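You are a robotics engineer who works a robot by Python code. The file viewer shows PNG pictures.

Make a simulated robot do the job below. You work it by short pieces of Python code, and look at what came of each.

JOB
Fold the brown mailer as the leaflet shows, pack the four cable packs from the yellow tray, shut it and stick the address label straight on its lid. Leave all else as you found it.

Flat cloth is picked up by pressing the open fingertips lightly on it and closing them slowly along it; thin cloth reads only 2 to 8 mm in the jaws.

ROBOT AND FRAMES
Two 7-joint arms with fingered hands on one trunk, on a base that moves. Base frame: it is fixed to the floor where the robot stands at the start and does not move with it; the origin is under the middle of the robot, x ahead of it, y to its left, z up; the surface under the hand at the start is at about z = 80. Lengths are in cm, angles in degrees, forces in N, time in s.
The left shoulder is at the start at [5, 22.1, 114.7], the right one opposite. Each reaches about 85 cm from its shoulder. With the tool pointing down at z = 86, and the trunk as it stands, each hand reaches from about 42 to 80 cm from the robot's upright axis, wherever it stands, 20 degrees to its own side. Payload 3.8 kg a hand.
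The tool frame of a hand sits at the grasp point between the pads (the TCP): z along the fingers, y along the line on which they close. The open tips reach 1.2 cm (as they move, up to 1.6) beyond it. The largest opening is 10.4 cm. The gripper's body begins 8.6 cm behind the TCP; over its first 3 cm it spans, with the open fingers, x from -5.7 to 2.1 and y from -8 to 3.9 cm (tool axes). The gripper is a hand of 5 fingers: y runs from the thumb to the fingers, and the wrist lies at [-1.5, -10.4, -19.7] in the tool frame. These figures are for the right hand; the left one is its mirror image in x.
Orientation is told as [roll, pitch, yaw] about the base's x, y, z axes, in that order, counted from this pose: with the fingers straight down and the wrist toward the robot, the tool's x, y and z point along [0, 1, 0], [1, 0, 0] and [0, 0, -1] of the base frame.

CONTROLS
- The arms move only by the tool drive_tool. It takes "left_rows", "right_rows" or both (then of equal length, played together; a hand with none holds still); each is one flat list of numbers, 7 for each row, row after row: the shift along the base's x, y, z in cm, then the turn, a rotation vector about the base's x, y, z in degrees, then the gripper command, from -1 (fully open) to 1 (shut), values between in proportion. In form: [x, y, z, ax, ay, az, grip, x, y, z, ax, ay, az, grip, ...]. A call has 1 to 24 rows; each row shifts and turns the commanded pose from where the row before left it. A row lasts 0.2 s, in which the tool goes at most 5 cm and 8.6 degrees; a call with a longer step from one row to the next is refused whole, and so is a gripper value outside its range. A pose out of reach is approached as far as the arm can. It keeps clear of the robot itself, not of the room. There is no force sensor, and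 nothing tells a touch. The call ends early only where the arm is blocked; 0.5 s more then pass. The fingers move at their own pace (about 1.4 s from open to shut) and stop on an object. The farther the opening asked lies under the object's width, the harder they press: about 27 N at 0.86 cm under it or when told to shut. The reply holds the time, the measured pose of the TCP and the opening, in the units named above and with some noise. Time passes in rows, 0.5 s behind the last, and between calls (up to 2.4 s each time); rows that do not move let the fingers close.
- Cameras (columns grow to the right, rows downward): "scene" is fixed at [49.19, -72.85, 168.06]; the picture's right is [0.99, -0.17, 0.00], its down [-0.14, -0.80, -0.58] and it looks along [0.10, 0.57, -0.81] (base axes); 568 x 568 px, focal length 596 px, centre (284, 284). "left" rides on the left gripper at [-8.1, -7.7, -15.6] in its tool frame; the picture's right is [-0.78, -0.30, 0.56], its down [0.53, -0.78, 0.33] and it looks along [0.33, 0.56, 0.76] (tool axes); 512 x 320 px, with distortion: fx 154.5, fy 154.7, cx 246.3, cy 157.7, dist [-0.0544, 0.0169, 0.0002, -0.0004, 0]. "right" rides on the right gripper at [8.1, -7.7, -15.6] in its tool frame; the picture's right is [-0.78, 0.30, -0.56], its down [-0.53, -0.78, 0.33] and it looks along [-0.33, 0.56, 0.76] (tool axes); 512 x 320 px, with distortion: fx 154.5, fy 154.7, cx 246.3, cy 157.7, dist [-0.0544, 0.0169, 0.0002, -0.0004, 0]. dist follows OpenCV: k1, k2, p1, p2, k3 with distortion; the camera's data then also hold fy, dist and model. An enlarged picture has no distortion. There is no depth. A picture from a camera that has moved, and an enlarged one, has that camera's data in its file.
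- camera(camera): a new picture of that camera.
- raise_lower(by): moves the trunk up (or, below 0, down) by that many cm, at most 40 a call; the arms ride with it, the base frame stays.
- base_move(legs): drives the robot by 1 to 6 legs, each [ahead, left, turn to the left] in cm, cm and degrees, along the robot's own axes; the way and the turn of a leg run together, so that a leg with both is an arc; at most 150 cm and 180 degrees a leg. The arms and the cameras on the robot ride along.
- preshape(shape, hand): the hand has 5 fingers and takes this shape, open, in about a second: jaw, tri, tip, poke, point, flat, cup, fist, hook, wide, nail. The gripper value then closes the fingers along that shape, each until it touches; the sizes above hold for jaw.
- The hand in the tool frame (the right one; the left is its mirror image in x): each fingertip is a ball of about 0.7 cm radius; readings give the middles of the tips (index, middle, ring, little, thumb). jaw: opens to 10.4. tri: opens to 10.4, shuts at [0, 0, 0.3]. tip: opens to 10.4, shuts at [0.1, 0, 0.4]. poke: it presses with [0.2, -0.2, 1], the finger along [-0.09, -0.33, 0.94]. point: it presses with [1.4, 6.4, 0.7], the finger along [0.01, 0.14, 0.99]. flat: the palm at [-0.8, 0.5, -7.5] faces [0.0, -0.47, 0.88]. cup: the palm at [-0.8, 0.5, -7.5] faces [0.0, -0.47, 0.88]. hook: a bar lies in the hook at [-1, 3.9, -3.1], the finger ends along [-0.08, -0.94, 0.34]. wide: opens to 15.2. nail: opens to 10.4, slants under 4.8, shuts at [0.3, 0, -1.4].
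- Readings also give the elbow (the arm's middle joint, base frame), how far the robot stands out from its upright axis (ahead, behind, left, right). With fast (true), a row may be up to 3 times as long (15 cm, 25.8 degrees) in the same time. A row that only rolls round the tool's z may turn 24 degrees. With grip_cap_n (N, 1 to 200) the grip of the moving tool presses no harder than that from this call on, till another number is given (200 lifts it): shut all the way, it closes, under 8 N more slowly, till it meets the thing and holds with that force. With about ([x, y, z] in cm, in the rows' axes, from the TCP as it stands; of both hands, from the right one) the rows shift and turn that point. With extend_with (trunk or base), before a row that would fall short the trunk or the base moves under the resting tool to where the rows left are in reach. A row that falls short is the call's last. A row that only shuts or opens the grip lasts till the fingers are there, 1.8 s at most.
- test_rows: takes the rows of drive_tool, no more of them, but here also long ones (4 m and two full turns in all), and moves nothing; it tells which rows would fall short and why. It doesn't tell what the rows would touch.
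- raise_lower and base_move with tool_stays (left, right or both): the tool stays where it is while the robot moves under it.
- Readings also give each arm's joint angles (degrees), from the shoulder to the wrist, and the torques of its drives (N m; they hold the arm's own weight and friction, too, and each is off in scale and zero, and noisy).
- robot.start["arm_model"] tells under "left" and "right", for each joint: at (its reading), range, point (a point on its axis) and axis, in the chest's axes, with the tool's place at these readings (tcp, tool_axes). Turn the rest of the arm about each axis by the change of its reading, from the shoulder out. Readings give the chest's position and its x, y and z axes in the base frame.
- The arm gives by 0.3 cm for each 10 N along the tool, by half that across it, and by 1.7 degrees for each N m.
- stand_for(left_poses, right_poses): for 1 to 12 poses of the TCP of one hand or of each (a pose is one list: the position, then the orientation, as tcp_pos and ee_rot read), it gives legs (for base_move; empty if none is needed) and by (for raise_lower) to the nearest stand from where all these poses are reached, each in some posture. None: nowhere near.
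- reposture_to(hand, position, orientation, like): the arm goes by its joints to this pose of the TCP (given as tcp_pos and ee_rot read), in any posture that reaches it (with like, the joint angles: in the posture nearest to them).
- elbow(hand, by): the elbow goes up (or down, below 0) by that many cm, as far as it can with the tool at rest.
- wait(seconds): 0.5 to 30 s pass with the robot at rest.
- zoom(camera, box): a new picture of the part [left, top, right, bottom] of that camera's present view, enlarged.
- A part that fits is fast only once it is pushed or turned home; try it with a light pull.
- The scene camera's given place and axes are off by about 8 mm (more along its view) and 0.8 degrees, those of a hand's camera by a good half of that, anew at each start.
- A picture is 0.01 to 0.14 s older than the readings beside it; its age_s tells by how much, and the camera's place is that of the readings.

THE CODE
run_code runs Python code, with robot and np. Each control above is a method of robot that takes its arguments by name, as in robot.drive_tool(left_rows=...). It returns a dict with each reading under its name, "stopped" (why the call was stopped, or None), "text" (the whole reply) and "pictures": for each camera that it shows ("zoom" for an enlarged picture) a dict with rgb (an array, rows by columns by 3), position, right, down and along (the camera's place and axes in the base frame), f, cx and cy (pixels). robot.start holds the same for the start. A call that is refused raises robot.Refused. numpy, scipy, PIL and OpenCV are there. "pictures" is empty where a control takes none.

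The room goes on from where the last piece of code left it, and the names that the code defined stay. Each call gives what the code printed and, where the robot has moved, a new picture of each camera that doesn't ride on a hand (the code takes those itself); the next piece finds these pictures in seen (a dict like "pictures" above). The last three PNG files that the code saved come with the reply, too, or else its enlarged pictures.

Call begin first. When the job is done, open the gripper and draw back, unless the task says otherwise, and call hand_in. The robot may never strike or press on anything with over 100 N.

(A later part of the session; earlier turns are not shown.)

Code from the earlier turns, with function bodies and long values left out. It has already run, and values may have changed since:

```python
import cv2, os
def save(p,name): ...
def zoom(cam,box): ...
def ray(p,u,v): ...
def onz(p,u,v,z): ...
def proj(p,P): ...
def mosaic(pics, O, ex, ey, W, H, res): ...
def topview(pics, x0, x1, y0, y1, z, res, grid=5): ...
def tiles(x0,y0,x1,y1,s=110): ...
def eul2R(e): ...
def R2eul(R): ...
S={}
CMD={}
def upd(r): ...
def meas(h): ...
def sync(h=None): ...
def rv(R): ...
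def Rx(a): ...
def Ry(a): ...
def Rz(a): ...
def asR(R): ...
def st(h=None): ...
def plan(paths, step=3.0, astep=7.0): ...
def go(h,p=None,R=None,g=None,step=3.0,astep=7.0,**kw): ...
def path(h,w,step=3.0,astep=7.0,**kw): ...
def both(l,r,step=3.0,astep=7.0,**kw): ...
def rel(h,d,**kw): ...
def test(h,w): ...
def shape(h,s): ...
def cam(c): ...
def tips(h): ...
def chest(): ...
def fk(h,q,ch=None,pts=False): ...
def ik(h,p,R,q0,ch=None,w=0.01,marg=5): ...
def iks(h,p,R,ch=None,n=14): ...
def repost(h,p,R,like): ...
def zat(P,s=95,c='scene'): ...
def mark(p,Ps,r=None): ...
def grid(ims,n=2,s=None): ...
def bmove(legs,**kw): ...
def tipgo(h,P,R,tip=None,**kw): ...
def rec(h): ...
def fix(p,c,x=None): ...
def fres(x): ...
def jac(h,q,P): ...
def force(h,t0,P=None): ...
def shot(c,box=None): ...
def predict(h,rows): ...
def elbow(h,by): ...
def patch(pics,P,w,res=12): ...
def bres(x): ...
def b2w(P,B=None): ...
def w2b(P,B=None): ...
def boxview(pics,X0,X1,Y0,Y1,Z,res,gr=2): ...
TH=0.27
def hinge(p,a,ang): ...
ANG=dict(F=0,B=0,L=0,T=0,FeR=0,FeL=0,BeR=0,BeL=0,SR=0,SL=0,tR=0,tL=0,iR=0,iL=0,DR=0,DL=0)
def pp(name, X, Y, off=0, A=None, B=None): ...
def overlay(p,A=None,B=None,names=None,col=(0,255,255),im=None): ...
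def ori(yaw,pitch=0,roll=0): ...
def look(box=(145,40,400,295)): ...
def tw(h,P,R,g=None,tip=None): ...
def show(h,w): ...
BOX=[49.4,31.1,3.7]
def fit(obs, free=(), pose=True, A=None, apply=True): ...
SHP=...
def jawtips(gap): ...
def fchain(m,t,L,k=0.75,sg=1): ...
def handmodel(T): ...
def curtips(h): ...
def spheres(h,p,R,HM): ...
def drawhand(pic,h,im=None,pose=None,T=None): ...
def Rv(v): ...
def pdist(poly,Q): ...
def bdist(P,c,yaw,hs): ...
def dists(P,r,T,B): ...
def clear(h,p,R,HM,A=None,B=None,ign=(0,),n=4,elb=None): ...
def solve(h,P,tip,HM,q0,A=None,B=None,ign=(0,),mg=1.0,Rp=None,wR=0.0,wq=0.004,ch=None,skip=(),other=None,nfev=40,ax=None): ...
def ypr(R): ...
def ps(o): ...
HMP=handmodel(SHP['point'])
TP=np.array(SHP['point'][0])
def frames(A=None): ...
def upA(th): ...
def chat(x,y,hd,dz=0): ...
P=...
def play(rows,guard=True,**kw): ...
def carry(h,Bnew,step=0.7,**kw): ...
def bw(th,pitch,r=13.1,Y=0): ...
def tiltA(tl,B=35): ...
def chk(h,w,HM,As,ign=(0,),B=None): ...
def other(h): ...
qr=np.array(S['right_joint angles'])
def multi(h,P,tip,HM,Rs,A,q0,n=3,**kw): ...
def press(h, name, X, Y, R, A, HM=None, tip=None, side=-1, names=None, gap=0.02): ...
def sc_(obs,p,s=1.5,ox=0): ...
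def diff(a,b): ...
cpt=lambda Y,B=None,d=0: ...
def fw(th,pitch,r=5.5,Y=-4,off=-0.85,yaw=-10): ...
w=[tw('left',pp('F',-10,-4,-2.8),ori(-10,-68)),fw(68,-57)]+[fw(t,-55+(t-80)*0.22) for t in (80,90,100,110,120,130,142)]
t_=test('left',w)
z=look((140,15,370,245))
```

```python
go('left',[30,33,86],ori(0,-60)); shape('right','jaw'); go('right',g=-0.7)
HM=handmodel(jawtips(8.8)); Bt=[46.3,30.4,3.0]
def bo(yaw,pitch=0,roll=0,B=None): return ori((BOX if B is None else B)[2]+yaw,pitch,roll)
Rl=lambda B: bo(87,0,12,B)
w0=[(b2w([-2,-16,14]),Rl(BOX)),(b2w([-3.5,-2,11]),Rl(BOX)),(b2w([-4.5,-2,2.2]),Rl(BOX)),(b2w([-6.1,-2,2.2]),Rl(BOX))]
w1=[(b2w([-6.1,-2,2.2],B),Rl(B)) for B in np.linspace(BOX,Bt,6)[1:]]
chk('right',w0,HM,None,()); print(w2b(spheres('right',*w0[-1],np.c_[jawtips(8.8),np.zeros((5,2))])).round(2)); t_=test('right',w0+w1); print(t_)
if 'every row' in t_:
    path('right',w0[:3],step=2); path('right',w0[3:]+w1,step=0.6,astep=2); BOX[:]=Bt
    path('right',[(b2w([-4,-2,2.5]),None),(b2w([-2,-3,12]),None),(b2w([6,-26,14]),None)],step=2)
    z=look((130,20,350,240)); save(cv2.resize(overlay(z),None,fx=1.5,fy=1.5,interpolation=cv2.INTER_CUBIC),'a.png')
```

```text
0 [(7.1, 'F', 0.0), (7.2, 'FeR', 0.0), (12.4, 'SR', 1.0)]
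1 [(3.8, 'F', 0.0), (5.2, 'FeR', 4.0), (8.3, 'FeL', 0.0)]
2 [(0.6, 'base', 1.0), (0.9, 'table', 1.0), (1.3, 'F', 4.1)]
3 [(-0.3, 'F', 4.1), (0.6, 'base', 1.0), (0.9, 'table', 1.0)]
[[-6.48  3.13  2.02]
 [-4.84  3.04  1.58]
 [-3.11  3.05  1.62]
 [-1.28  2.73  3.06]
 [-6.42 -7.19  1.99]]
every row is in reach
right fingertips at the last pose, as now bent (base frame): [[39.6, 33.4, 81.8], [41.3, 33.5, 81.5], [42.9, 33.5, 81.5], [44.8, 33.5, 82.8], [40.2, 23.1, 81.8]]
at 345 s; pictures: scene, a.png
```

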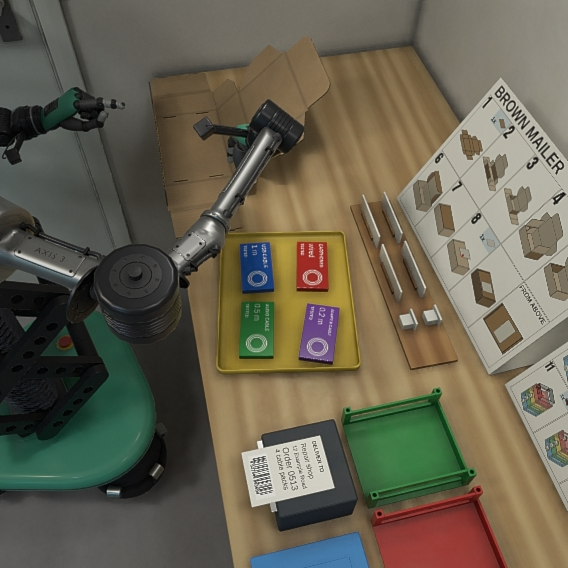

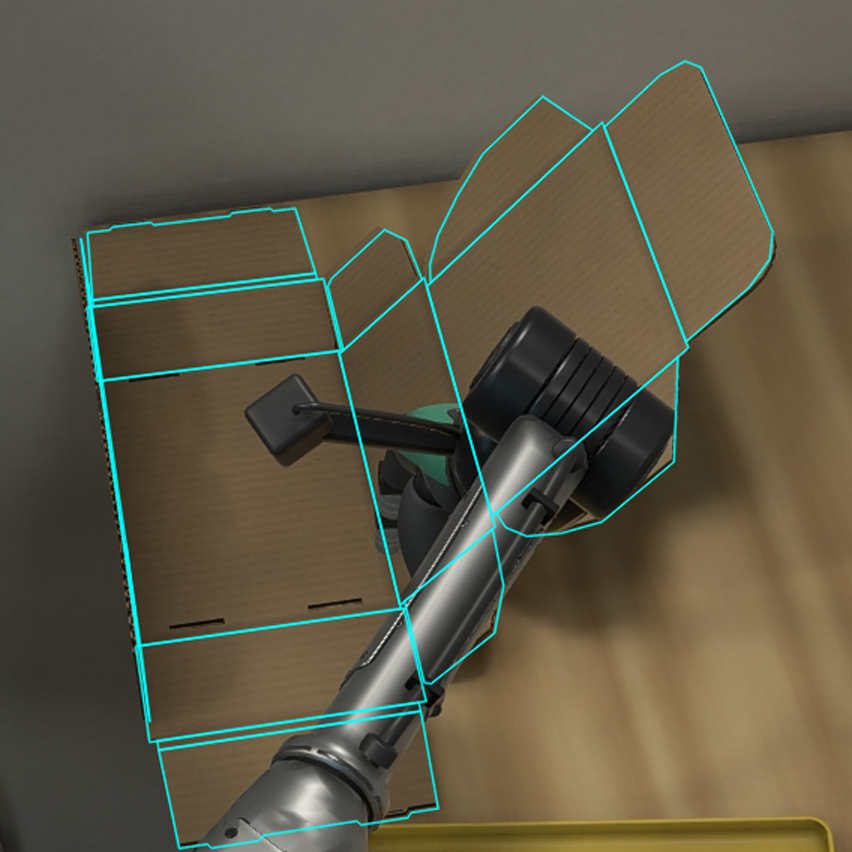

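```python
ANG['F']=91; BOX[1]+=0.15
res=[]
for nm,T in [('jaw0',jawtips(0.5)),('jaw3',jawtips(3)),('jaw6',jawtips(6)),('poke',SHP['poke'])]:
    HM=handmodel(T)
    for yaw in (-60,-40,-20,0,20):
      for pt in (-25,-12,0):
        for rl in (-20,0,20):
            R=bo(yaw,pt,rl); Q=spheres('left',np.zeros(3),R,HM); low=(Q[:,2]-HM[:,3]); k=low.argmin()
            if HM[k,4]%1>0.01: continue
            Qb=Q@Rz(BOX[2])+[0,0,TH-low[k]]; m=Qb[:,2]-HM[:,3]<7.3
            X=-6.7-(Qb[m,0]-HM[m,3]).min(); Qb[:,0]+=X
            d=np.hypot(Qb[:,0]-7.15,Qb[:,2]); th=(np.degrees(np.arctan2(Qb[:,2],Qb[:,0]-7.15)-np.arcsin(np.clip((HM[:,3]+.3)/d,0,1)))).min()
            res.append((round(th),nm,yaw,pt,rl,round(X,1),round(TH-low[k],1),HM[k,4],Qb[k,0].round(1),(low<low[k]+0.3).sum()))
res.sort(reverse=True)
for r in res[:16]: print(r)
```

```text
(117, 'jaw0', 20, -25, 20, np.float64(-0.2), np.float64(1.7), np.float64(4.0), np.float64(-1.0), np.int64(2))
(116, 'poke', 20, -25, 0, np.float64(1.2), np.float64(1.2), np.float64(0.0), np.float64(1.8), np.int64(1))
(116, 'jaw0', 20, -12, 20, np.float64(-1.6), np.float64(1.5), np.float64(4.0), np.float64(-2.5), np.int64(2))
(115, 'poke', 20, -12, -20, np.float64(0.6), np.float64(1.2), np.float64(0.0), np.float64(1.2), np.int64(1))
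(115, 'jaw0', 20, 0, -20, np.float64(-1.2), np.float64(1.9), np.float64(2.0), np.float64(-1.0), np.int64(2))
(115, 'jaw0', 20, -12, 0, np.float64(-0.6), np.float64(1.5), np.float64(4.0), np.float64(-1.5), np.int64(1))
(115, 'jaw0', 20, -12, -20, np.float64(0.3), np.float64(1.7), np.float64(2.0), np.float64(0.6), np.int64(3))
(115, 'jaw0', 20, -25, 0, np.float64(1.2), np.float64(1.7), np.float64(4.0), np.float64(0.4), np.int64(2))
(114, 'jaw3', 20, -25, 20, np.float64(-0.2), np.float64(2.2), np.float64(4.0), np.float64(-2.1), np.int64(2))
(114, 'jaw0', 20, 0, 20, np.float64(-2.4), np.float64(1.5), np.float64(0.0), np.float64(-1.3), np.int64(2))
(114, 'jaw0', 20, 0, 0, np.float64(-1.8), np.float64(1.4), np.float64(1.0), np.float64(-1.3), np.int64(3))
(114, 'jaw0', 0, -12, 20, np.float64(-0.3), np.float64(1.5), np.float64(4.0), np.float64(-1.2), np.int64(2))
(114, 'jaw0', 0, -12, -20, np.float64(-0.2), np.float64(1.7), np.float64(2.0), np.float64(1.0), np.int64(3))
(113, 'poke', 20, -12, 20, np.float64(-0.7), np.float64(1.4), np.float64(0.0), np.float64(-0.2), np.int64(1))
(113, 'poke', 20, -12, 0, np.float64(-0.0), np.float64(1.3), np.float64(0.0), np.float64(0.5), np.int64(1))
(113, 'jaw3', 20, -12, 0, np.float64(-0.2), np.float64(1.7), np.float64(4.0), np.float64(-2.2), np.int64(1))
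at 345 s; pictures: none, as the robot has not moved
```

```python
go('right',[58,-2,96],ori(75,-10)); shape('right','point')
shape('left','jaw'); R=bo(0,-6); H=b2w([-0.9,-4,0]); HM=handmodel(jawtips(3))
w=[([33,31,93],ori(0,-66),0.42),([43,29,94],ori(3,-45)),(H+[0,0,11],R),(H+[0,0,2.4],R)]
t_=test('left',w); print(t_); chk('left',w,HM,None)
KEY=[(41,22.3,-13,(74,-33)),(50,22,-12.5,(83,-31)),(59,21,-12,(89,-29)),(68,20,-11.5,(95,-27)),(75,19,-11,(99,-25)),(82,18,-10.3,(103,-23)),(90,17,-9.5,(106,-21)),(98,16.5,-9,(106,-19)),(105,16,-9,(106,-17)),(111,16,-9,(106,-15))]
W=[];q=qr.copy()
for th,X,Y,e in KEY:
    R_=ori(*e); A={'B':th}; p,off,n,tag=press('right','L',X,Y,R_,A,names=['L','DR','B','BeR']); q,er=ik('right',p,R_,q,w=0.003); W.append((p,R_))
Rb=Rz(BOX[2]); pre=[(W[0][0]+Rb@[0,-7,3],W[0][1]),(W[0][0]+Rb@[0.6,-5,-0.8],W[0][1]),(W[0][0]+Rb@[0.6,0,-0.8],W[0][1])]
chk('right',pre,HMP,None,()); t2=test('right',pre+W); print(t2)
if 'every row' in t_ and 'every row' in t2:
    path('left',w,step=2.5); t0l=np.array(S['left_joint torques'])
    go('left',H+[0,0,0.75],step=0.3); st('left'); print(w2b(tips('left')).round(2),force('left',t0l,meas('left')[0]).round(1))
    path('right',pre[:2],step=2); path('right',pre[2:],step=1)
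    path('right',W,step=0.8,astep=3); st('right'); z1=look((130,0,385,255))
    path('right',W[::-1][1:8],step=1.5); path('right',[(CMD['right'][0]+Rb@[3,-1,-1],None)],step=1.5); z2=look((130,0,385,255))
    save(grid([overlay(z1,{'B':110}),overlay(z2,{'B':60})]),'a.png')
```

```text
every row is in reach
left fingertips at the last pose, as now bent (base frame): [[51.2, 26.1, 82.6], [50.7, 27.7, 82.6], [51.0, 29.4, 82.9], [50.3, 30.9, 84.6], [39.9, 25.9, 81.7]]
0 [(6.9, 'F', 4.0), (11.1, 'FeL', 2.0), (11.1, 'table', 4.0)]
1 [(3.9, 'F', 4.1), (9.7, 'FeR', 4.1), (11.0, 'base', 4.1)]
2 [(4.1, 'F', 4.0), (7.6, 'FeR', 4.1), (9.5, 'base', 4.0)]
3 [(-0.5, 'F', 4.2), (0.9, 'base', 4.0), (1.2, 'table', 4.0)]
0 [(3.4, 'DR', 0.0), (5.4, 'rack', 3.1), (6.2, 'tray', 4.2)]
1 [(2.6, 'rack', 3.2), (3.3, 'tray', 4.2), (3.8, 'DR', 0.1)]
2 [(0.8, 'DR', 0.2), (3.7, 'rack', 3.1), (4.6, 'L', 0.1)]
every row is in reach
right fingertips at the last pose, as now bent (base frame): [[51.5, 22.0, 88.4], [56.1, 14.8, 92.2], [57.7, 14.8, 92.6], [58.9, 15.1, 93.0], [52.2, 18.3, 90.2]]
left p [45.6  26.19 81.7 ] e [-0.4 -6.1  3.5] err [-0.01 -0.32  0.95] [-0.4 -0.1  0.5] gap 3.0 jaw q [19, 16, -27, 117, 9, -77, 17] elb [4.0, 34.0, 87.0]
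[[ 1.33 -4.84  1.5 ]
 [ 1.32 -3.15  1.55]
 [ 1.33 -1.62  1.92]
 [ 1.39  0.02  3.13]
 [-3.07 -4.34  1.11]] [-3.   0.8 15.2]
right p [54.59 16.62 86.61] e [ -0.2 -15.4 106.3] err [ 0.03  0.35 -0.39] [ 0.4 -0.1  0.2] gap 0.0 point q [77, 40, -79, 80, 121, -54, -65] elb [41.0, -24.0, 107.0]
at 372 s; pictures: scene, a.png
```

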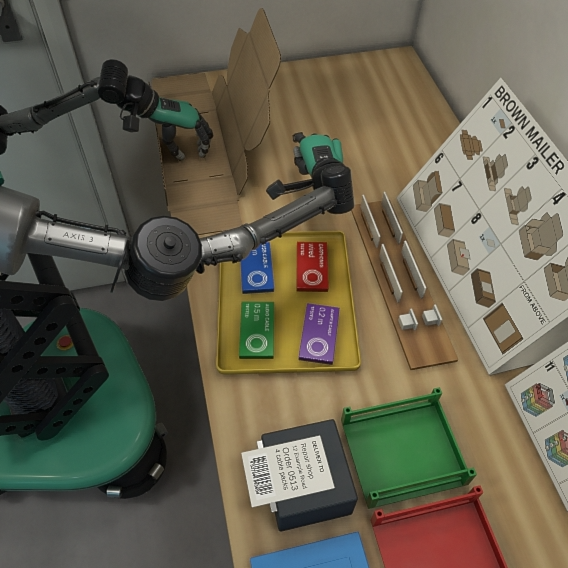

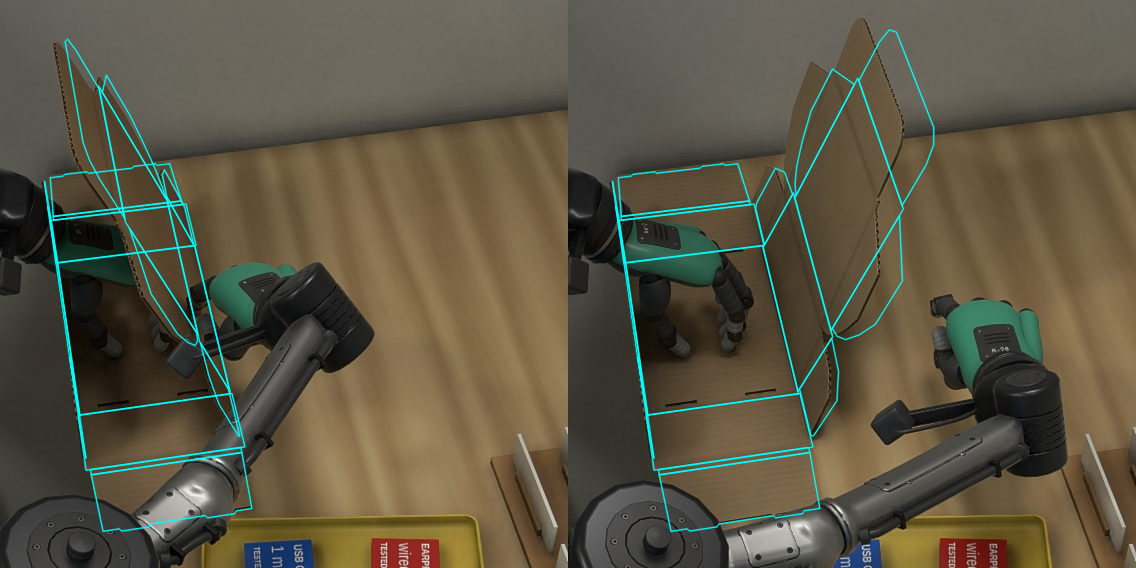

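```python
ANG['B']=66
path('left',[(H+[0.8,0,3],None),(H+[0.8,0,11.5],None),([43,29,94],ori(0,-45)),([33,29,93],ori(-8,-66)),([29,28,85],ori(-15,-68))],step=2.5)
shape('left','point'); R=ori(-15,-66)
ws=[tw('left',pp('F',-9.4,-6,-3),R),tw('left',pp('F',-9.4,-6,-0.95),R)]
chk('left',ws,HMP,None); t_=test('left',ws); print(t_)
W2=[];TH2=(62,70,80,90,100,110,120,130,137,143,148)
for th in TH2:
    R=ori(109,-16+max(th-90,0)*0.2); A={'B':th}; p,off,n,tag=press('right','B',13.0,-8.0,R,A,names=['L','DR','B','BeR']); W2.append((p,R))
pre=[(W2[0][0]+Rb@[2,-1,0.5],W2[0][1])]; chk('right',pre+W2[:1],HMP,None); t2=test('right',pre+W2); print(t2)
if 'every row' in t_ and 'every row' in t2:
    path('left',ws[:1],step=2); path('left',ws[1:],step=0.6)
    path('right',pre,step=2); path('right',W2[:4],step=0.5,astep=3); z1=look((130,0,385,255))
    path('right',W2[4:6],step=0.5,astep=3); z2=look((130,0,385,255)); st()
    save(grid([overlay(z1,{'B':90}),overlay(z2,{'B':110})]),'a.png')
```

```text
0 [(3.4, 'table', 0.1), (3.8, 'F', 0.1), (4.7, 'base', 0.1)]
1 [(1.6, 'table', 1.2), (1.8, 'F', 0.1), (3.1, 'base', 0.1)]
every row is in reach
left fingertips at the last pose, as now bent (base frame): [[38.5, 24.0, 82.9], [31.8, 28.3, 78.1], [31.6, 29.9, 78.0], [31.4, 31.1, 78.4], [34.9, 24.5, 80.9]]
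0 [(2.5, 'DR', 5.0), (3.0, 'L', 0.2), (3.7, 'B', 0.1)]
1 [(0.9, 'DR', 5.0), (1.2, 'L', 0.2), (1.8, 'B', 0.1)]
right hand would fall short: row 2, 3, 4, 5, 6, 7, 8, 9, 10, 11, 12 (row 2: joint 4 at its end (1 is at the shoulder); short by 1.2 cm and 0.0 degrees; another posture of the arm reaches the last pose; with extend_with the robot looks for a place from which the rows are in reach)
right fingertips at the last pose, as now bent (base frame): [[49.3, 22.9, 83.6], [54.0, 16.7, 88.9], [55.5, 16.9, 89.4], [56.7, 17.2, 89.8], [50.0, 19.6, 86.1]]
at 379 s; pictures: scene
```

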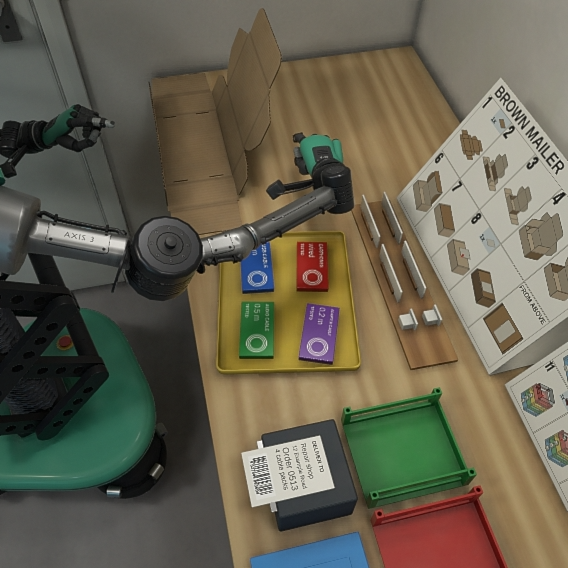

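```python
W2=[]
for th in TH2:
    R=ori(min(109,95+(th-62)*0.6),-16+max(th-90,0)*0.2); A={'B':th}; p,off,n,tag=press('right','B',13.0,-8.0,R,A,names=['L','DR','B','BeR']); W2.append((p,R)); print(th,off,n,tag)
pre=[(W2[0][0]+Rb@[1,-2,0.5],W2[0][1])]; chk('right',pre+W2[:1],HMP,None); t2=test('right',pre+W2); print(t2)
if 'every row' in t2:
    path('left',ws[:1],step=2); path('left',ws[1:],step=0.6)
    path('right',pre,step=2); path('right',W2[:4],step=0.5,astep=3); z1=look((130,0,385,255))
    path('right',W2[4:6],step=0.5,astep=3); z2=look((130,0,385,255)); st()
    save(grid([overlay(z1,{'B':90}),overlay(z2,{'B':110})]),'a.png')
```

```text
62 4.35 DR 5.0
70 2.85 DR 5.0
80 1.25 L 0.2
90 0.85 B 0.0
100 0.85 B 0.0
110 0.85 B 0.0
120 0.85 B 0.0
130 0.85 B 0.0
137 0.85 B 0.0
143 0.85 B 0.0
148 0.85 B 0.0
0 [(1.7, 'DR', 5.0), (3.3, 'L', 0.2), (3.7, 'BeR', 4.0)]
1 [(0.9, 'DR', 5.0), (2.0, 'L', 0.2), (2.7, 'B', 0.1)]
every row is in reach
right fingertips at the last pose, as now bent (base frame): [[49.3, 22.9, 83.6], [54.0, 16.7, 88.9], [55.5, 16.9, 89.4], [56.7, 17.2, 89.8], [50.0, 19.6, 86.1]]
left p [36.27 25.98 76.66] e [ -0.5 -66.3 -14.6] err [-0.18 -0.17  0.01] [-0.3 -0.2 -0.1] gap 0.0 point q [-17, 29, -20, 102, 0, 37, 17] elb [-14.0, 35.0, 90.0]
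right p [56.11 17.72 84.14] e [ -0.2 -12.2 108.9] err [ 0.07  0.29 -0.4 ] [ 0.3 -0.1 -0.1] gap 0.0 point q [79, 34, -82, 70, 122, -57, -70] elb [42.0, -20.0, 107.0]
at 388 s; pictures: scene, a.png
```

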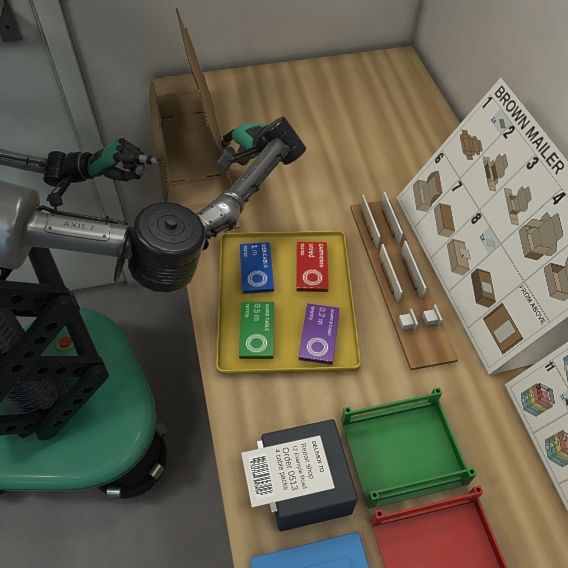

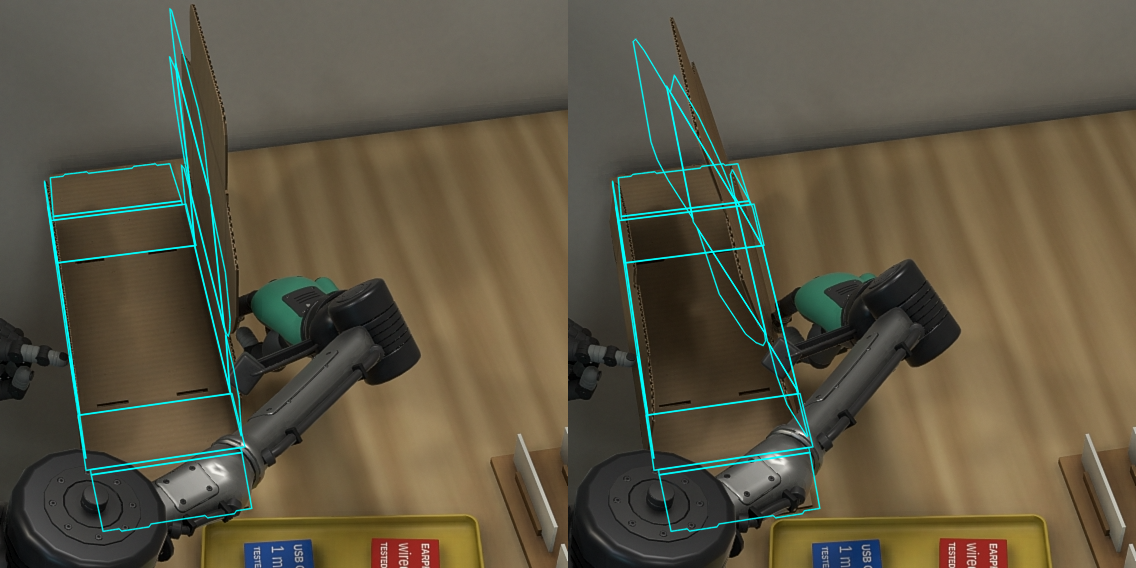

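```python
sh=Rb@[-0.8,0,0]
path('right',[(p+sh,R) for p,R in W2[5:8]],step=0.5,astep=3); z1=look((100,20,355,275))
path('right',[(p+sh,R) for p,R in W2[8:10]],step=0.5,astep=3); z2=look((100,20,355,275)); st(); print(S['right_fingertips'][0])
Bs=[BOX[0]-0.6,BOX[1],BOX[2]]
save(grid([overlay(z1,{'B':125},Bs),overlay(z2,{'B':140},Bs)]),'a.png')
```

```text
left p [36.42 26.12 76.64] e [ -0.5 -66.4 -14.5] err [-0.03 -0.03 -0.01] [-0.3 -0.3  0. ] gap 9.58 point q [-17, 29, -20, 102, 0, 37, 17] elb [-14.0, 35.0, 90.0]
right p [52.55 17.48 83.67] e [ -0.3  -5.9 108.5] err [ 0.23  0.36 -0.01] [ 0.6 -0.1 -0.5] gap 9.62 point q [81, 37, -87, 81, 113, -53, -58] elb [42.0, -22.0, 108.0]
[1.31, 6.31, -0.03]
at 391 s; pictures: scene, a.png
```

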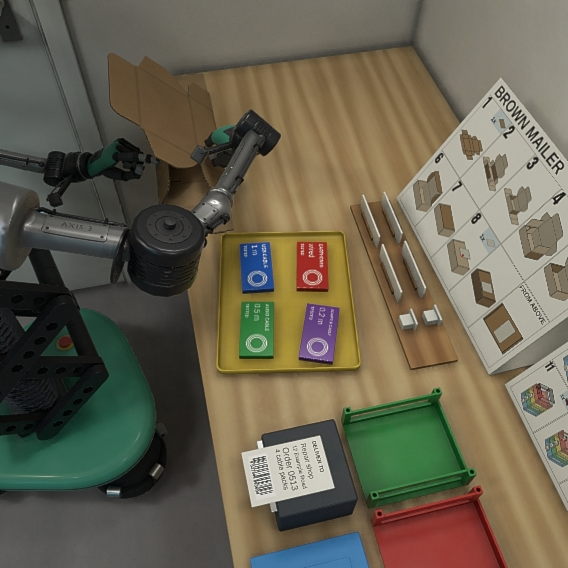

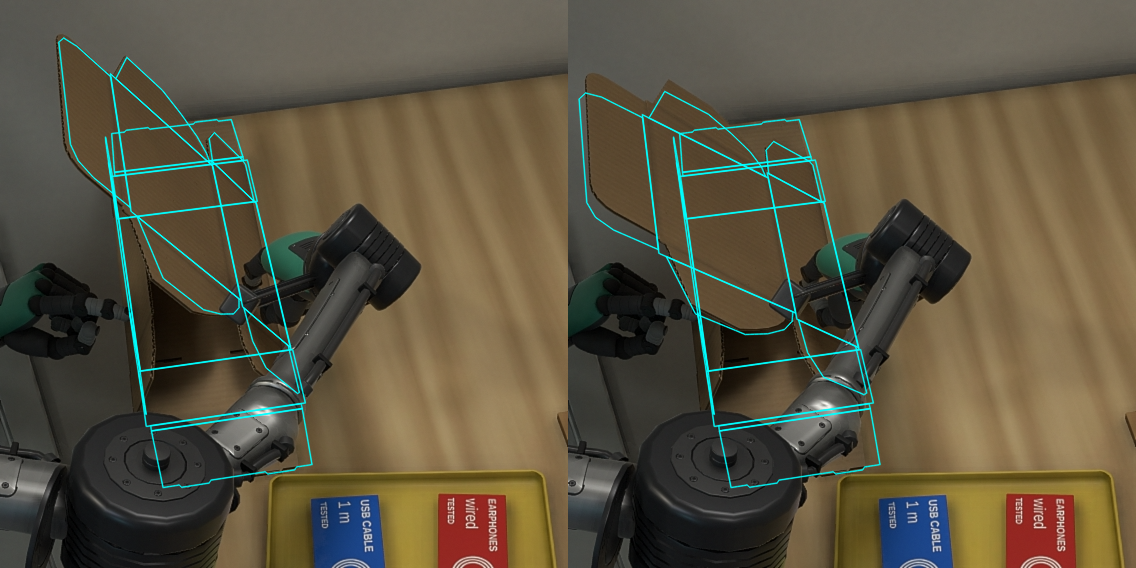

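```python
path('right',[(p+sh,R) for p,R in W2[10:]],step=0.4,astep=3); z1=look((100,20,355,275))
path('right',[(p+sh*0.5,R) for p,R in W2[::-1][1:10]],step=0.7,astep=3)
path('right',[(CMD['right'][0]+Rb@[1,-9,3],ori(90,-12)),([58,-8,98],ori(70,0))],step=2); rel('left',[-2.5,0,0],step=1)
z=look((120,0,360,240)); save(cv2.resize(overlay(z,{'B':90},Bs),None,fx=1.5,fy=1.5,interpolation=cv2.INTER_CUBIC),'a.png')
```

```text
at 402 s; pictures: scene, a.png
```

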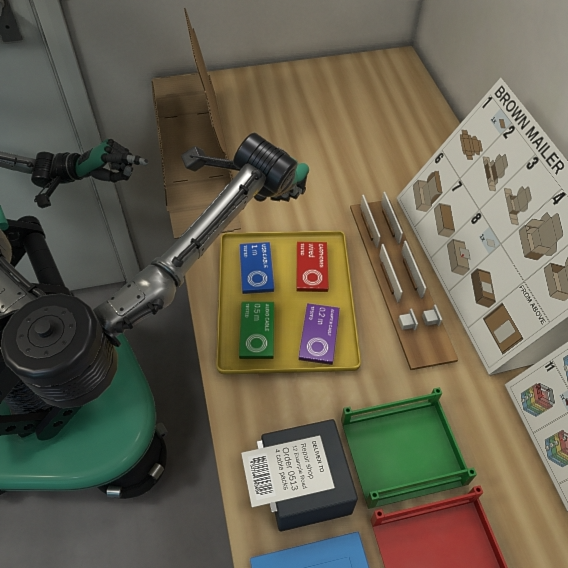

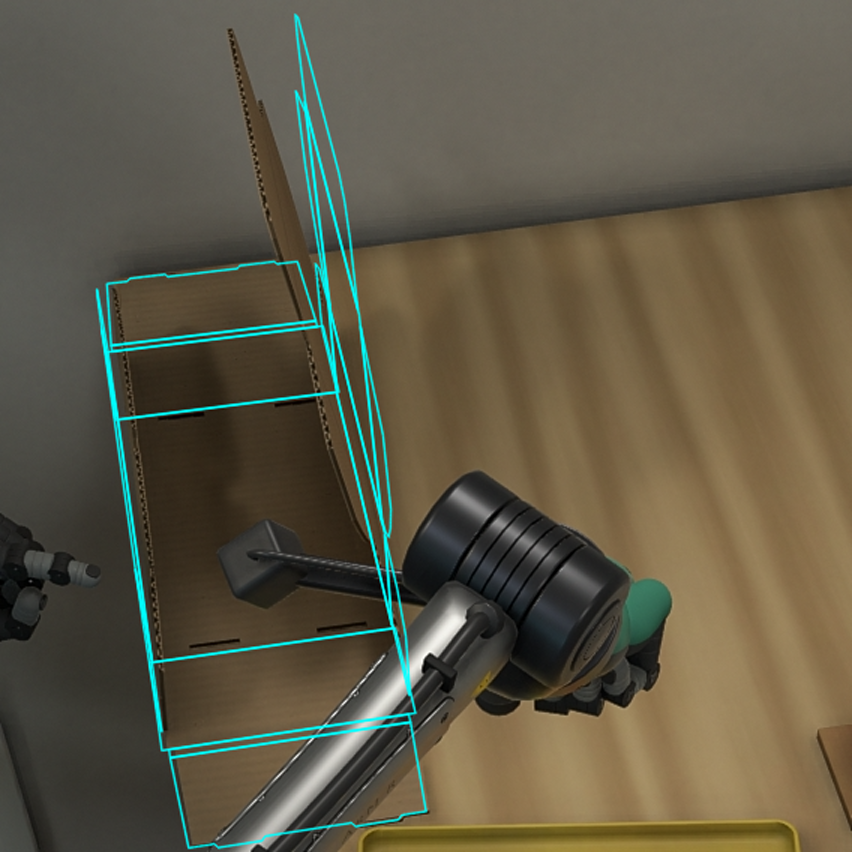

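```python
fit(sc_([('base',-3.8,10.64,181,416),('base',-3.8,-10.64,215,643),('base',3.8,-10.64,342,627),('iR',6.6,-26,429,811),('FeL',-12.5,17.7,115,288),('DL',25.4,16.3,262,100),('T',34.6,8.2,231,30)],z),free=['F','B'],A={'B':98})
def lhold(X,Y,yaw=0,gap=3,pitch=-6,press_=0.85,approach=True):
    R=bo(yaw,pitch); H=b2w([X,Y,0]); HM=handmodel(jawtips(gap)); w=[(H+[-3,0,12],bo(yaw,pitch-12),1-gap/5.2),(H+[0,0,11],R),(H+[0,0,2.4],R)]
    if approach: w=[(b2w([-14,Y,13]),ori(0,-66),1-gap/5.2),(b2w([-5,Y,14]),ori(0,-45))]+w[1:]
    chk('left',w[-3:],HM,None); t_=test('left',w); assert 'every row' in t_,t_
    path('left',w,step=2.5); t0=np.array(S['left_joint torques'])
    go('left',H+[0,0,press_],step=0.3); st('left'); print(w2b(tips('left'))[[0,1,4]].round(2).tolist(),force('left',t0,meas('left')[0]).round(1))
go('left',[29,29,86],ori(-10,-68)); shape('left','jaw')
lhold(-0.2,5,-10,4)
A={'B':ANG['B']}; P=pp('L',24,-9,0.85)
os_=multi('right',P,TP,HMP,[ori(30,-30),ori(45,-50),ori(60,-30),ori(45,-20,-30)],A,qr,4,mg=1.0,other=other('left'),nfev=20)
```

```text
fit [46.28 30.51  2.14] {'F': np.float64(93.5), 'B': np.float64(98.9)} res [ 0.03  0.03 -0.03  0.06  0.01  0.03  0.03  0.02 -0.   -0.08 -0.02 -0.01
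 -0.02 -0.09]
0 [(3.8, 'F', 4.0), (5.8, 'L', 1.1), (6.2, 'T', 1.1)]
1 [(-0.9, 'L', 1.2), (0.3, 'DL', 3.2), (0.5, 'T', 5.0)]
2 [(-0.4, 'F', 4.2), (0.6, 'B', 1.2), (0.6, 'L', 1.2)]
Traceback (most recent call last):
  File "code71", line 10, in <module>
    lhold(-0.2,5,-10,4)
    ~~~~~^^^^^^^^^^^^^^
  File "code71", line 7, in lhold
    path('left',w,step=2.5); t0=np.array(S['left_joint torques'])
    ~~~~^^^^^^^^^^^^^^^^^^^
  File "code6", line 52, in path
    def path(h,w,step=3.0,astep=7.0,**kw): return play(plan({h:w},step,astep),**kw)
                                                  ~~~~^^^^^^^^^^^^^^^^^^^^^^^^^^^^^
  File "code40", line 7, in play
    if my>ELB and my>e0+0.3: raise RuntimeError('elbow guard %.1f'%my)
                             ^^^^^^^^^^^^^^^^^^^^^^^^^^^^^^^^^^^^^^^^^
RuntimeError: elbow guard 46.9
at 404 s; pictures: scene
```

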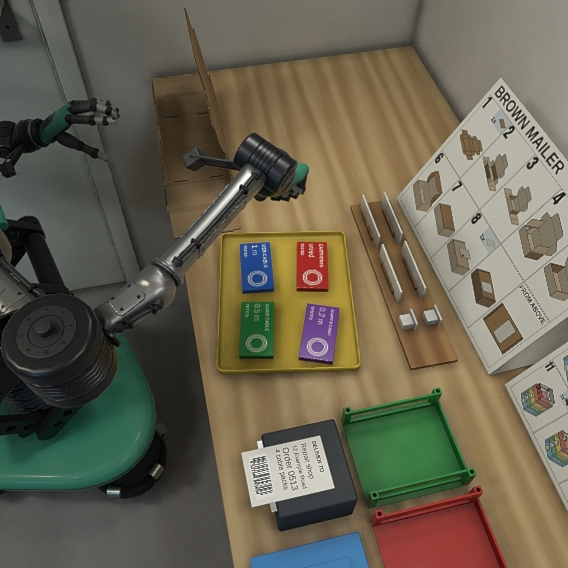

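```python
def pair(hl,hr,Tl=None,Tr=None):
    a=handmodel(curtips('left') if Tl is None else Tl); b=handmodel(curtips('right') if Tr is None else Tr)
    A_=spheres('left',hl[0],hl[1],a); B_=spheres('right',hr[0],hr[1],b)
    d=np.linalg.norm(A_[:,None]-B_[None],axis=2)-a[:,3,None]-b[None,:,3]; i,j=np.unravel_index(d.argmin(),d.shape); return round(d.min(),1),a[i,4],b[j,4]
def run(h,w,**kw):
    t_=test(h,w); assert 'every row' in t_,t_
    return path(h,w,**kw)
elbow('left',-3); shape('left','point'); shape('right','jaw')
R=bo(85,0,-6); H=b2w([-1.8,-10,0]); HM=handmodel(jawtips(7))
w=[(b2w([-1.5,-28,9]),R,1-7/5.2),(H+[0,0,5],R),(H+[0,0,2.3],R)]; chk('right',w,HM,None)
def lw(th,X=25,Y=0): return tw('left',pp('L',X,Y,0.85,{'B':th,'L':0}),ori(-8,-70))
wl=[lw(112)]+[lw(t) for t in (100,95,90,85,80,75)]; chk('left',wl[:1],HMP,None); print([pair(x,w[-1],SHP['point'],jawtips(7)) for x in wl[::3]])
run('right',w,step=2); go('right',H+[0,0,0.9],step=0.3); st('right')
run('left',[tw('left',[36,30,97],ori(-8,-70))]+wl[:1],step=2.5); path('left',wl[1:],step=0.8); st('left'); z1=look((120,0,360,240))
path('left',wl[::-1][1:],step=1); z2=look((120,0,360,240))
save(grid([overlay(z1,{'B':85,'L':-12}),overlay(z2,{'B':90})]),'a.png')
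```

```text
left p [29.09 28.77 86.  ] e [ -0.2 -68.   -9.9] err [ 0.09 -0.23  0.  ] [-0.1  0.  -0.1] gap 9.76 jaw q [-42, 12, 5, 126, -32, 39, 44] elb [-22.0, 24.0, 95.0]
0 [(6.5, 'DR', 2.2), (6.6, 'tray', 4.0), (7.7, 'iR', 1.0)]
1 [(1.2, 'L', 5.0), (1.4, 'DR', 5.0), (2.6, 'B', 3.0)]
2 [(1.0, 'base', 1.0), (1.1, 'SR', 4.0), (1.3, 'table', 1.0)]
0 [(2.0, 'F', 4.2), (5.4, 'L', 0.1), (5.5, 'FeL', 3.0)]
[(np.float64(5.8), np.float64(4.1), np.float64(5.0)), (np.float64(5.8), np.float64(4.2), np.float64(1.2)), (np.float64(4.3), np.float64(7.0), np.float64(5.0))]
right p [44.58 21.01 81.46] e [-6.2 -0.7 87.8] err [-0.28  0.56  0.56] [ 0.7 -0.2  0.7] gap 6.8 jaw q [82, 36, -94, 106, 62, -44, 7] elb [42.0, -22.0, 107.0]
left p [55.28 32.44 91.75] e [ -0.1 -70.   -7.8] err [-0.01 -0.17  0.07] [-0.   0.   0.1] gap 0.01 point q [13, 16, -14, 98, -35, 15, 54] elb [1.0, 34.0, 86.0]
at 425 s; pictures: scene, a.png
```

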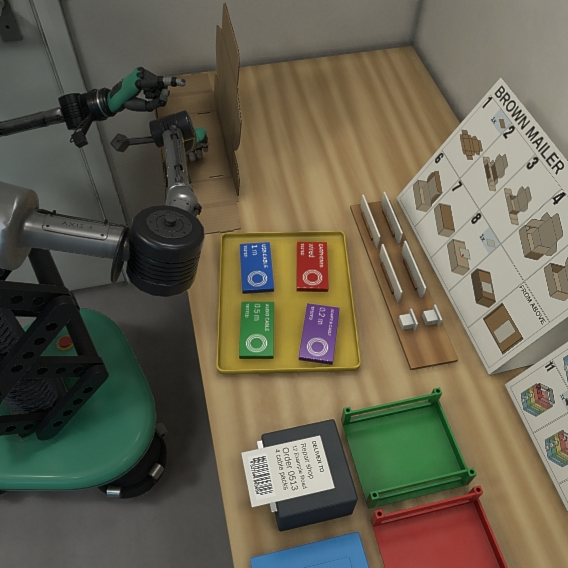

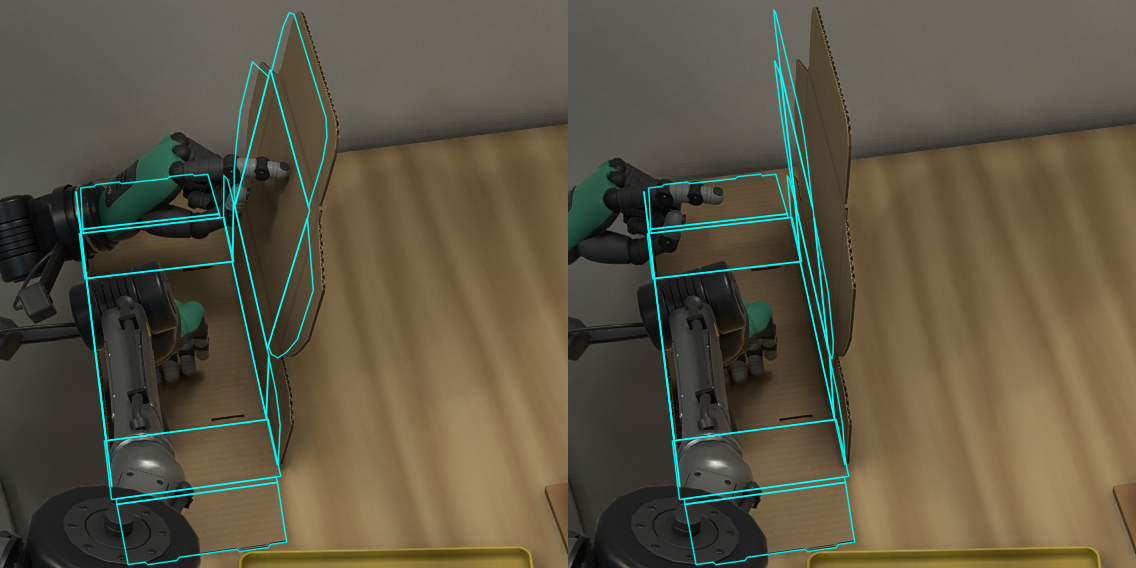

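```python
ANG['B']=83; ANG['L']=0
path('right',[(H+[0,0,4],None),(b2w([-1,-28,9]),None)],step=2); shape('right','point')
go('left',b2w([-8,2,15]),ori(-4,-60)); shape('left','jaw'); go('left',g=0.3); st('left')
w=[(b2w([-4,2,14]),ori(0,-40)),(b2w([0,3,11]),bo(-5,-6))]
show('left',w); print(test('left',w))
```

```text
left p [38.16 32.12 95.13] e [ -0.3 -60.1  -3.7] err [-0.05 -0.09  0.13] [-0.2 -0.1  0. ] gap 3.75 jaw q [-24, 36, -1, 139, -29, -4, 59] elb [-16.0, 38.0, 93.0]
1 1.29 elb [-8. 48. 97.] wr [ 22.  35. 102.] [  5.  54. -19. 136.   4. -34.  47.]
3 0.01 elb [ 1. 49. 97.] wr [ 29.  35. 108.] [ 31.  49. -29. 128.  33. -63.  29.]
4 0.0 elb [ 6. 48. 97.] wr [ 34.  36. 110.] [ 41.  43. -34. 118.  41. -75.  24.]
every row is in reach
left fingertips at the last pose, as now bent (base frame): [[48.8, 32.6, 90.9], [48.8, 34.3, 90.9], [48.9, 35.9, 91.3], [49.1, 37.5, 92.6], [43.6, 33.5, 90.5]]
at 434 s; pictures: scene
```

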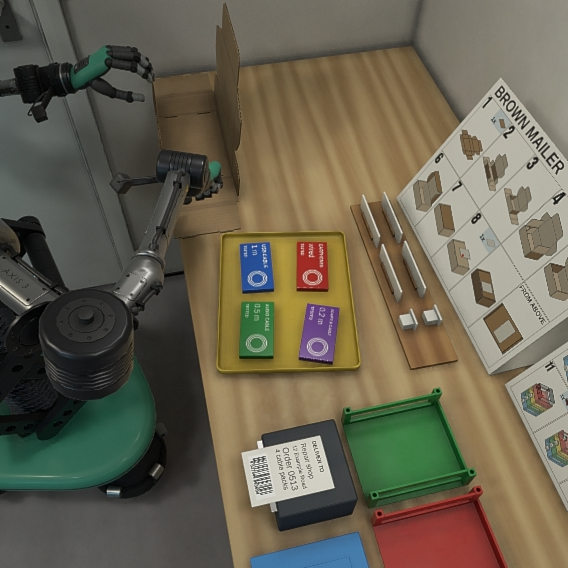

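```python
def jmove(h,p,R,like,do=True,A=None,minc=1.0):
    q0=np.array(S[h+'_joint angles'],float); q1,e=ik(h,p,R,like,w=0.002); HM=handmodel(curtips(h)); worst=(99,); my=-99
    for s in np.linspace(0,1,13)[1:]:
        pp_,RR,J=fk(h,q0+(q1-q0)*s,pts=True); c=clear(h,pp_,RR,HM,A,None,(),1)[0]; worst=min(worst,c); my=max(my,J[3][1])
    print('jmove',q1.round(),'e',round(e,2),'worst',worst,'elbow y',round(my,1))
    if do:
        assert e<0.3 and worst[0]>minc and my<44
        repost(h,p,R,q1); st(h)
jmove('left',b2w([-1,3,13]),bo(-3,-12),[25,16,-15,125,15,-85,5])
```

```text
jmove [ 24.  16. -10. 125.  23. -87.   3.] e 0.0 worst (3.1, 'F', 4.1) elbow y 37.8
left p [45.14 33.6  92.97] e [  0.  -12.   -1.2] err [-0.03  0.13 -0.03] [-0.  -0.  -0.3] gap 3.75 jaw q [35, 44, -28, 125, 37, -73, 26] elb [4.0, 47.0, 97.0]
at 437 s; pictures: scene
```

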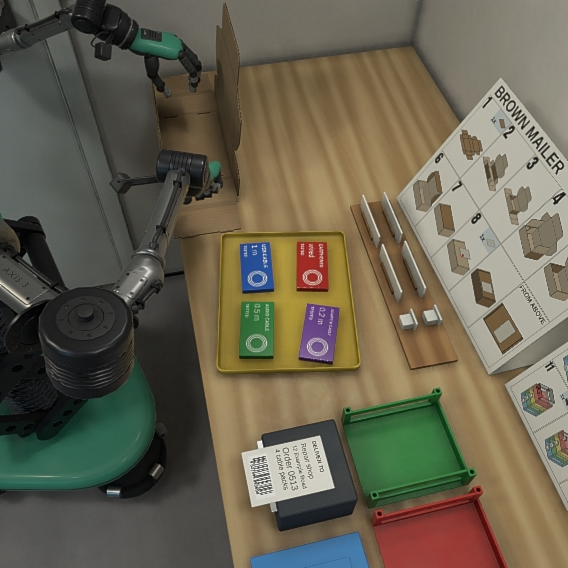

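```python
print(S['stands out']); elbow('left',-8)
def lhold(X,Y,yaw=0,gap=3,pitch=-6,press_=0.85):
    R=bo(yaw,pitch); H=b2w([X,Y,0]); HM=handmodel(jawtips(gap)); w=[(H+[0,0,11],R,1-gap/5.2),(H+[0,0,2.4],R)]
    chk('left',w,HM,None); run('left',w,step=2.5); t0=np.array(S['left_joint torques'])
    go('left',H+[0,0,press_],step=0.3); st('left'); print(w2b(tips('left'))[[0,1,4]].round(2).tolist(),force('left',t0,meas('left')[0]).round(1))
lhold(0.8,3.5,-5,5,-3)
OT=other('left'); qr=np.array(S['right_joint angles'],float)
SB=[];q=qr
for ph,e in [(0,(105,-12,0)),(30,(95,-10,0)),(60,(80,-8,0)),(90,(65,-8,0)),(112,(55,-8,0)),(132,(45,-8,0))]:
    A={'BeR':ph,'B':90}; R=bo(*e); P=pp('BeR',7.15+3.8,-11-5.0,-0.85,A); q,_=ik('right',P-R@TP,R,q)
    o=solve('right',P,TP,HMP,q,A,mg=0.7,Rp=R,wR=0.01,other=OT,nfev=20); q=o['q']; SB.append(o); print(ph,end=' '); ps(o)
```

```text
[57.4, 35.0, 49.1, 55.9]
left p [45.17 33.59 92.97] e [ -0.2 -12.3  -1.1] err [-0.    0.12 -0.03] [-0.2 -0.3 -0.3] gap 3.75 jaw q [24, 16, -10, 125, 24, -86, 3] elb [6.0, 36.0, 88.0]
0 [(2.0, 'L', 1.2), (3.7, 'DL', 3.1), (4.5, 'B', 1.0)]
1 [(0.7, 'F', 4.2), (1.0, 'B', 1.2), (1.0, 'base', 4.0)]
left p [46.85 33.99 81.66] e [ 0.1 -2.8 -2.7] err [-0.1  -0.05  0.81] [0.1 0.2 0.2] gap 4.91 jaw q [23, 16, -15, 108, 23, -78, -1] elb [5.0, 36.0, 88.0]
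[[3.88, 2.58, 1.45], [3.99, 4.26, 1.35], [-2.51, 3.7, 1.23]] [-2.6  0.9 12.9]
0 c0.01 e0.00 ypr [104, -14, 11] q [71, 38, -73, 62, 124, -71, -74] elb [40, -23, 104] [(0.4, 'BeR', 0.1), (3.5, 'DR', 0.2), (4.3, 'table', 1.1)]
30 c0.00 e0.00 ypr [95, -13, 7] q [67, 51, -73, 86, 118, -52, -59] elb [38, -30, 105] [(0.4, 'BeR', 0.1), (3.0, 'DR', 0.2), (4.2, 'iR', 4.1)]
60 c0.00 e0.00 ypr [79, -12, 5] q [63, 59, -74, 107, 91, -35, -24] elb [36, -33, 105] [(0.4, 'BeR', 0.1), (3.4, 'DR', 5.0), (4.3, 'iR', 4.1)]
90 c0.00 e0.00 ypr [67, -12, 2] q [54, 57, -68, 118, 52, -38, 17] elb [35, -33, 103] [(0.4, 'BeR', 0.1), (3.0, 'DR', 5.0), (4.3, 'B', 0.1)]
112 c0.00 e0.00 ypr [57, -12, 1] q [50, 51, -66, 122, 32, -49, 37] elb [35, -31, 100] [(0.4, 'BeR', 0.1), (2.7, 'DR', 5.0), (2.9, 'FeR', 4.2)]
132 c0.00 e0.00 ypr [48, -12, 0] q [49, 43, -66, 122, 19, -61, 49] elb [35, -28, 98] [(0.4, 'BeR', 0.1), (1.9, 'FeR', 4.2), (2.8, 'DR', 5.0)]
at 441 s; pictures: scene
```

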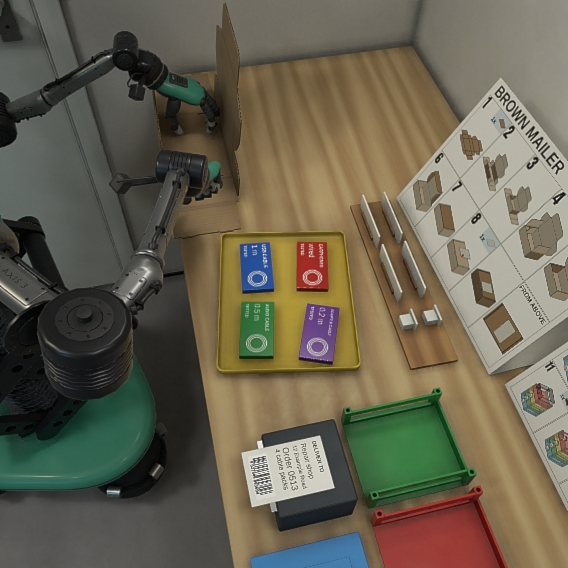

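```python
def sweep(h,name,X,Y,keys,angs,A=None,key=None,off=-0.85,tip=None):
    ks=np.array([k[0] for k in keys],float); es=np.array([k[1] for k in keys],float); w=[]; As=[]
    for a in angs:
        R=bo(*[np.interp(a,ks,es[:,i]) for i in range(3)]); A_=dict(A or {}); A_[key or name]=a; As.append(A_)
        w.append(tw(h,pp(name,X,Y,off,A_),R,tip=tip))
    return w,As
KB=[(0,(100,-13,8)),(30,(93,-12,5)),(60,(78,-12,3)),(90,(65,-12,0)),(132,(47,-12,0))]
w,As=sweep('right','BeR',7.15+3.3,-16,KB,[-25,-10,0,15,30,45,60,75,90,105,118,132],{'B':90})
pre=[(b2w([8,-32,8]),bo(92,-10,0)),(w[0][0]+Rz(BOX[2])@[0.5,-5,1],w[0][1])]
chk('right',pre+w[:1],HMP,None,()); print([pair(CMD['left'],x) for x in w[-3:]])
run('right',pre+w[:1],step=2); run('right',w[1:7],step=0.8,astep=5); z1=look((130,90,290,250))
run('right',w[7:],step=0.8,astep=5); st('right'); p1=shot('left'); p2=shot('right')
path('right',w[::-1][1:7],step=1.0,astep=6); z2=look((130,90,290,250)); p3=shot('left'); p4=shot('right')
save(grid([overlay(z1,As[6]),overlay(z2,{'BeR':90,'B':90})]),'a.png')
nm=['base','B','BeR','F','FeR']
save(grid([overlay(p1,As[-1],names=nm),overlay(p2,As[-1],names=nm),overlay(p3,{'BeR':90,'B':90},names=nm),overlay(p4,{'BeR':90,'B':90},names=nm)]),'b.png')
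```

```text
0 [(6.5, 'tray', 0.0), (8.2, 'BeR', 0.0), (8.2, 'iR', 0.0)]
1 [(2.8, 'BeR', 0.0), (3.7, 'tray', 4.1), (3.8, 'table', 0.0)]
2 [(1.6, 'BeR', 0.0), (2.8, 'table', 0.0), (3.3, 'DR', 0.2)]
[(np.float64(11.4), np.float64(0.2), np.float64(0.0)), (np.float64(10.2), np.float64(0.2), np.float64(0.0)), (np.float64(8.9), np.float64(7.0), np.float64(7.0))]
right p [46.3  17.15 81.8 ] e [ -0.2 -11.9  49.6] err [-0.19  0.39 -0.33] [-0.2 -0.1  0.4] gap 9.58 point q [70, 46, -90, 120, 21, -54, 63] elb [39.0, -27.0, 104.0]
at 454 s; pictures: scene, a.png, b.png
```

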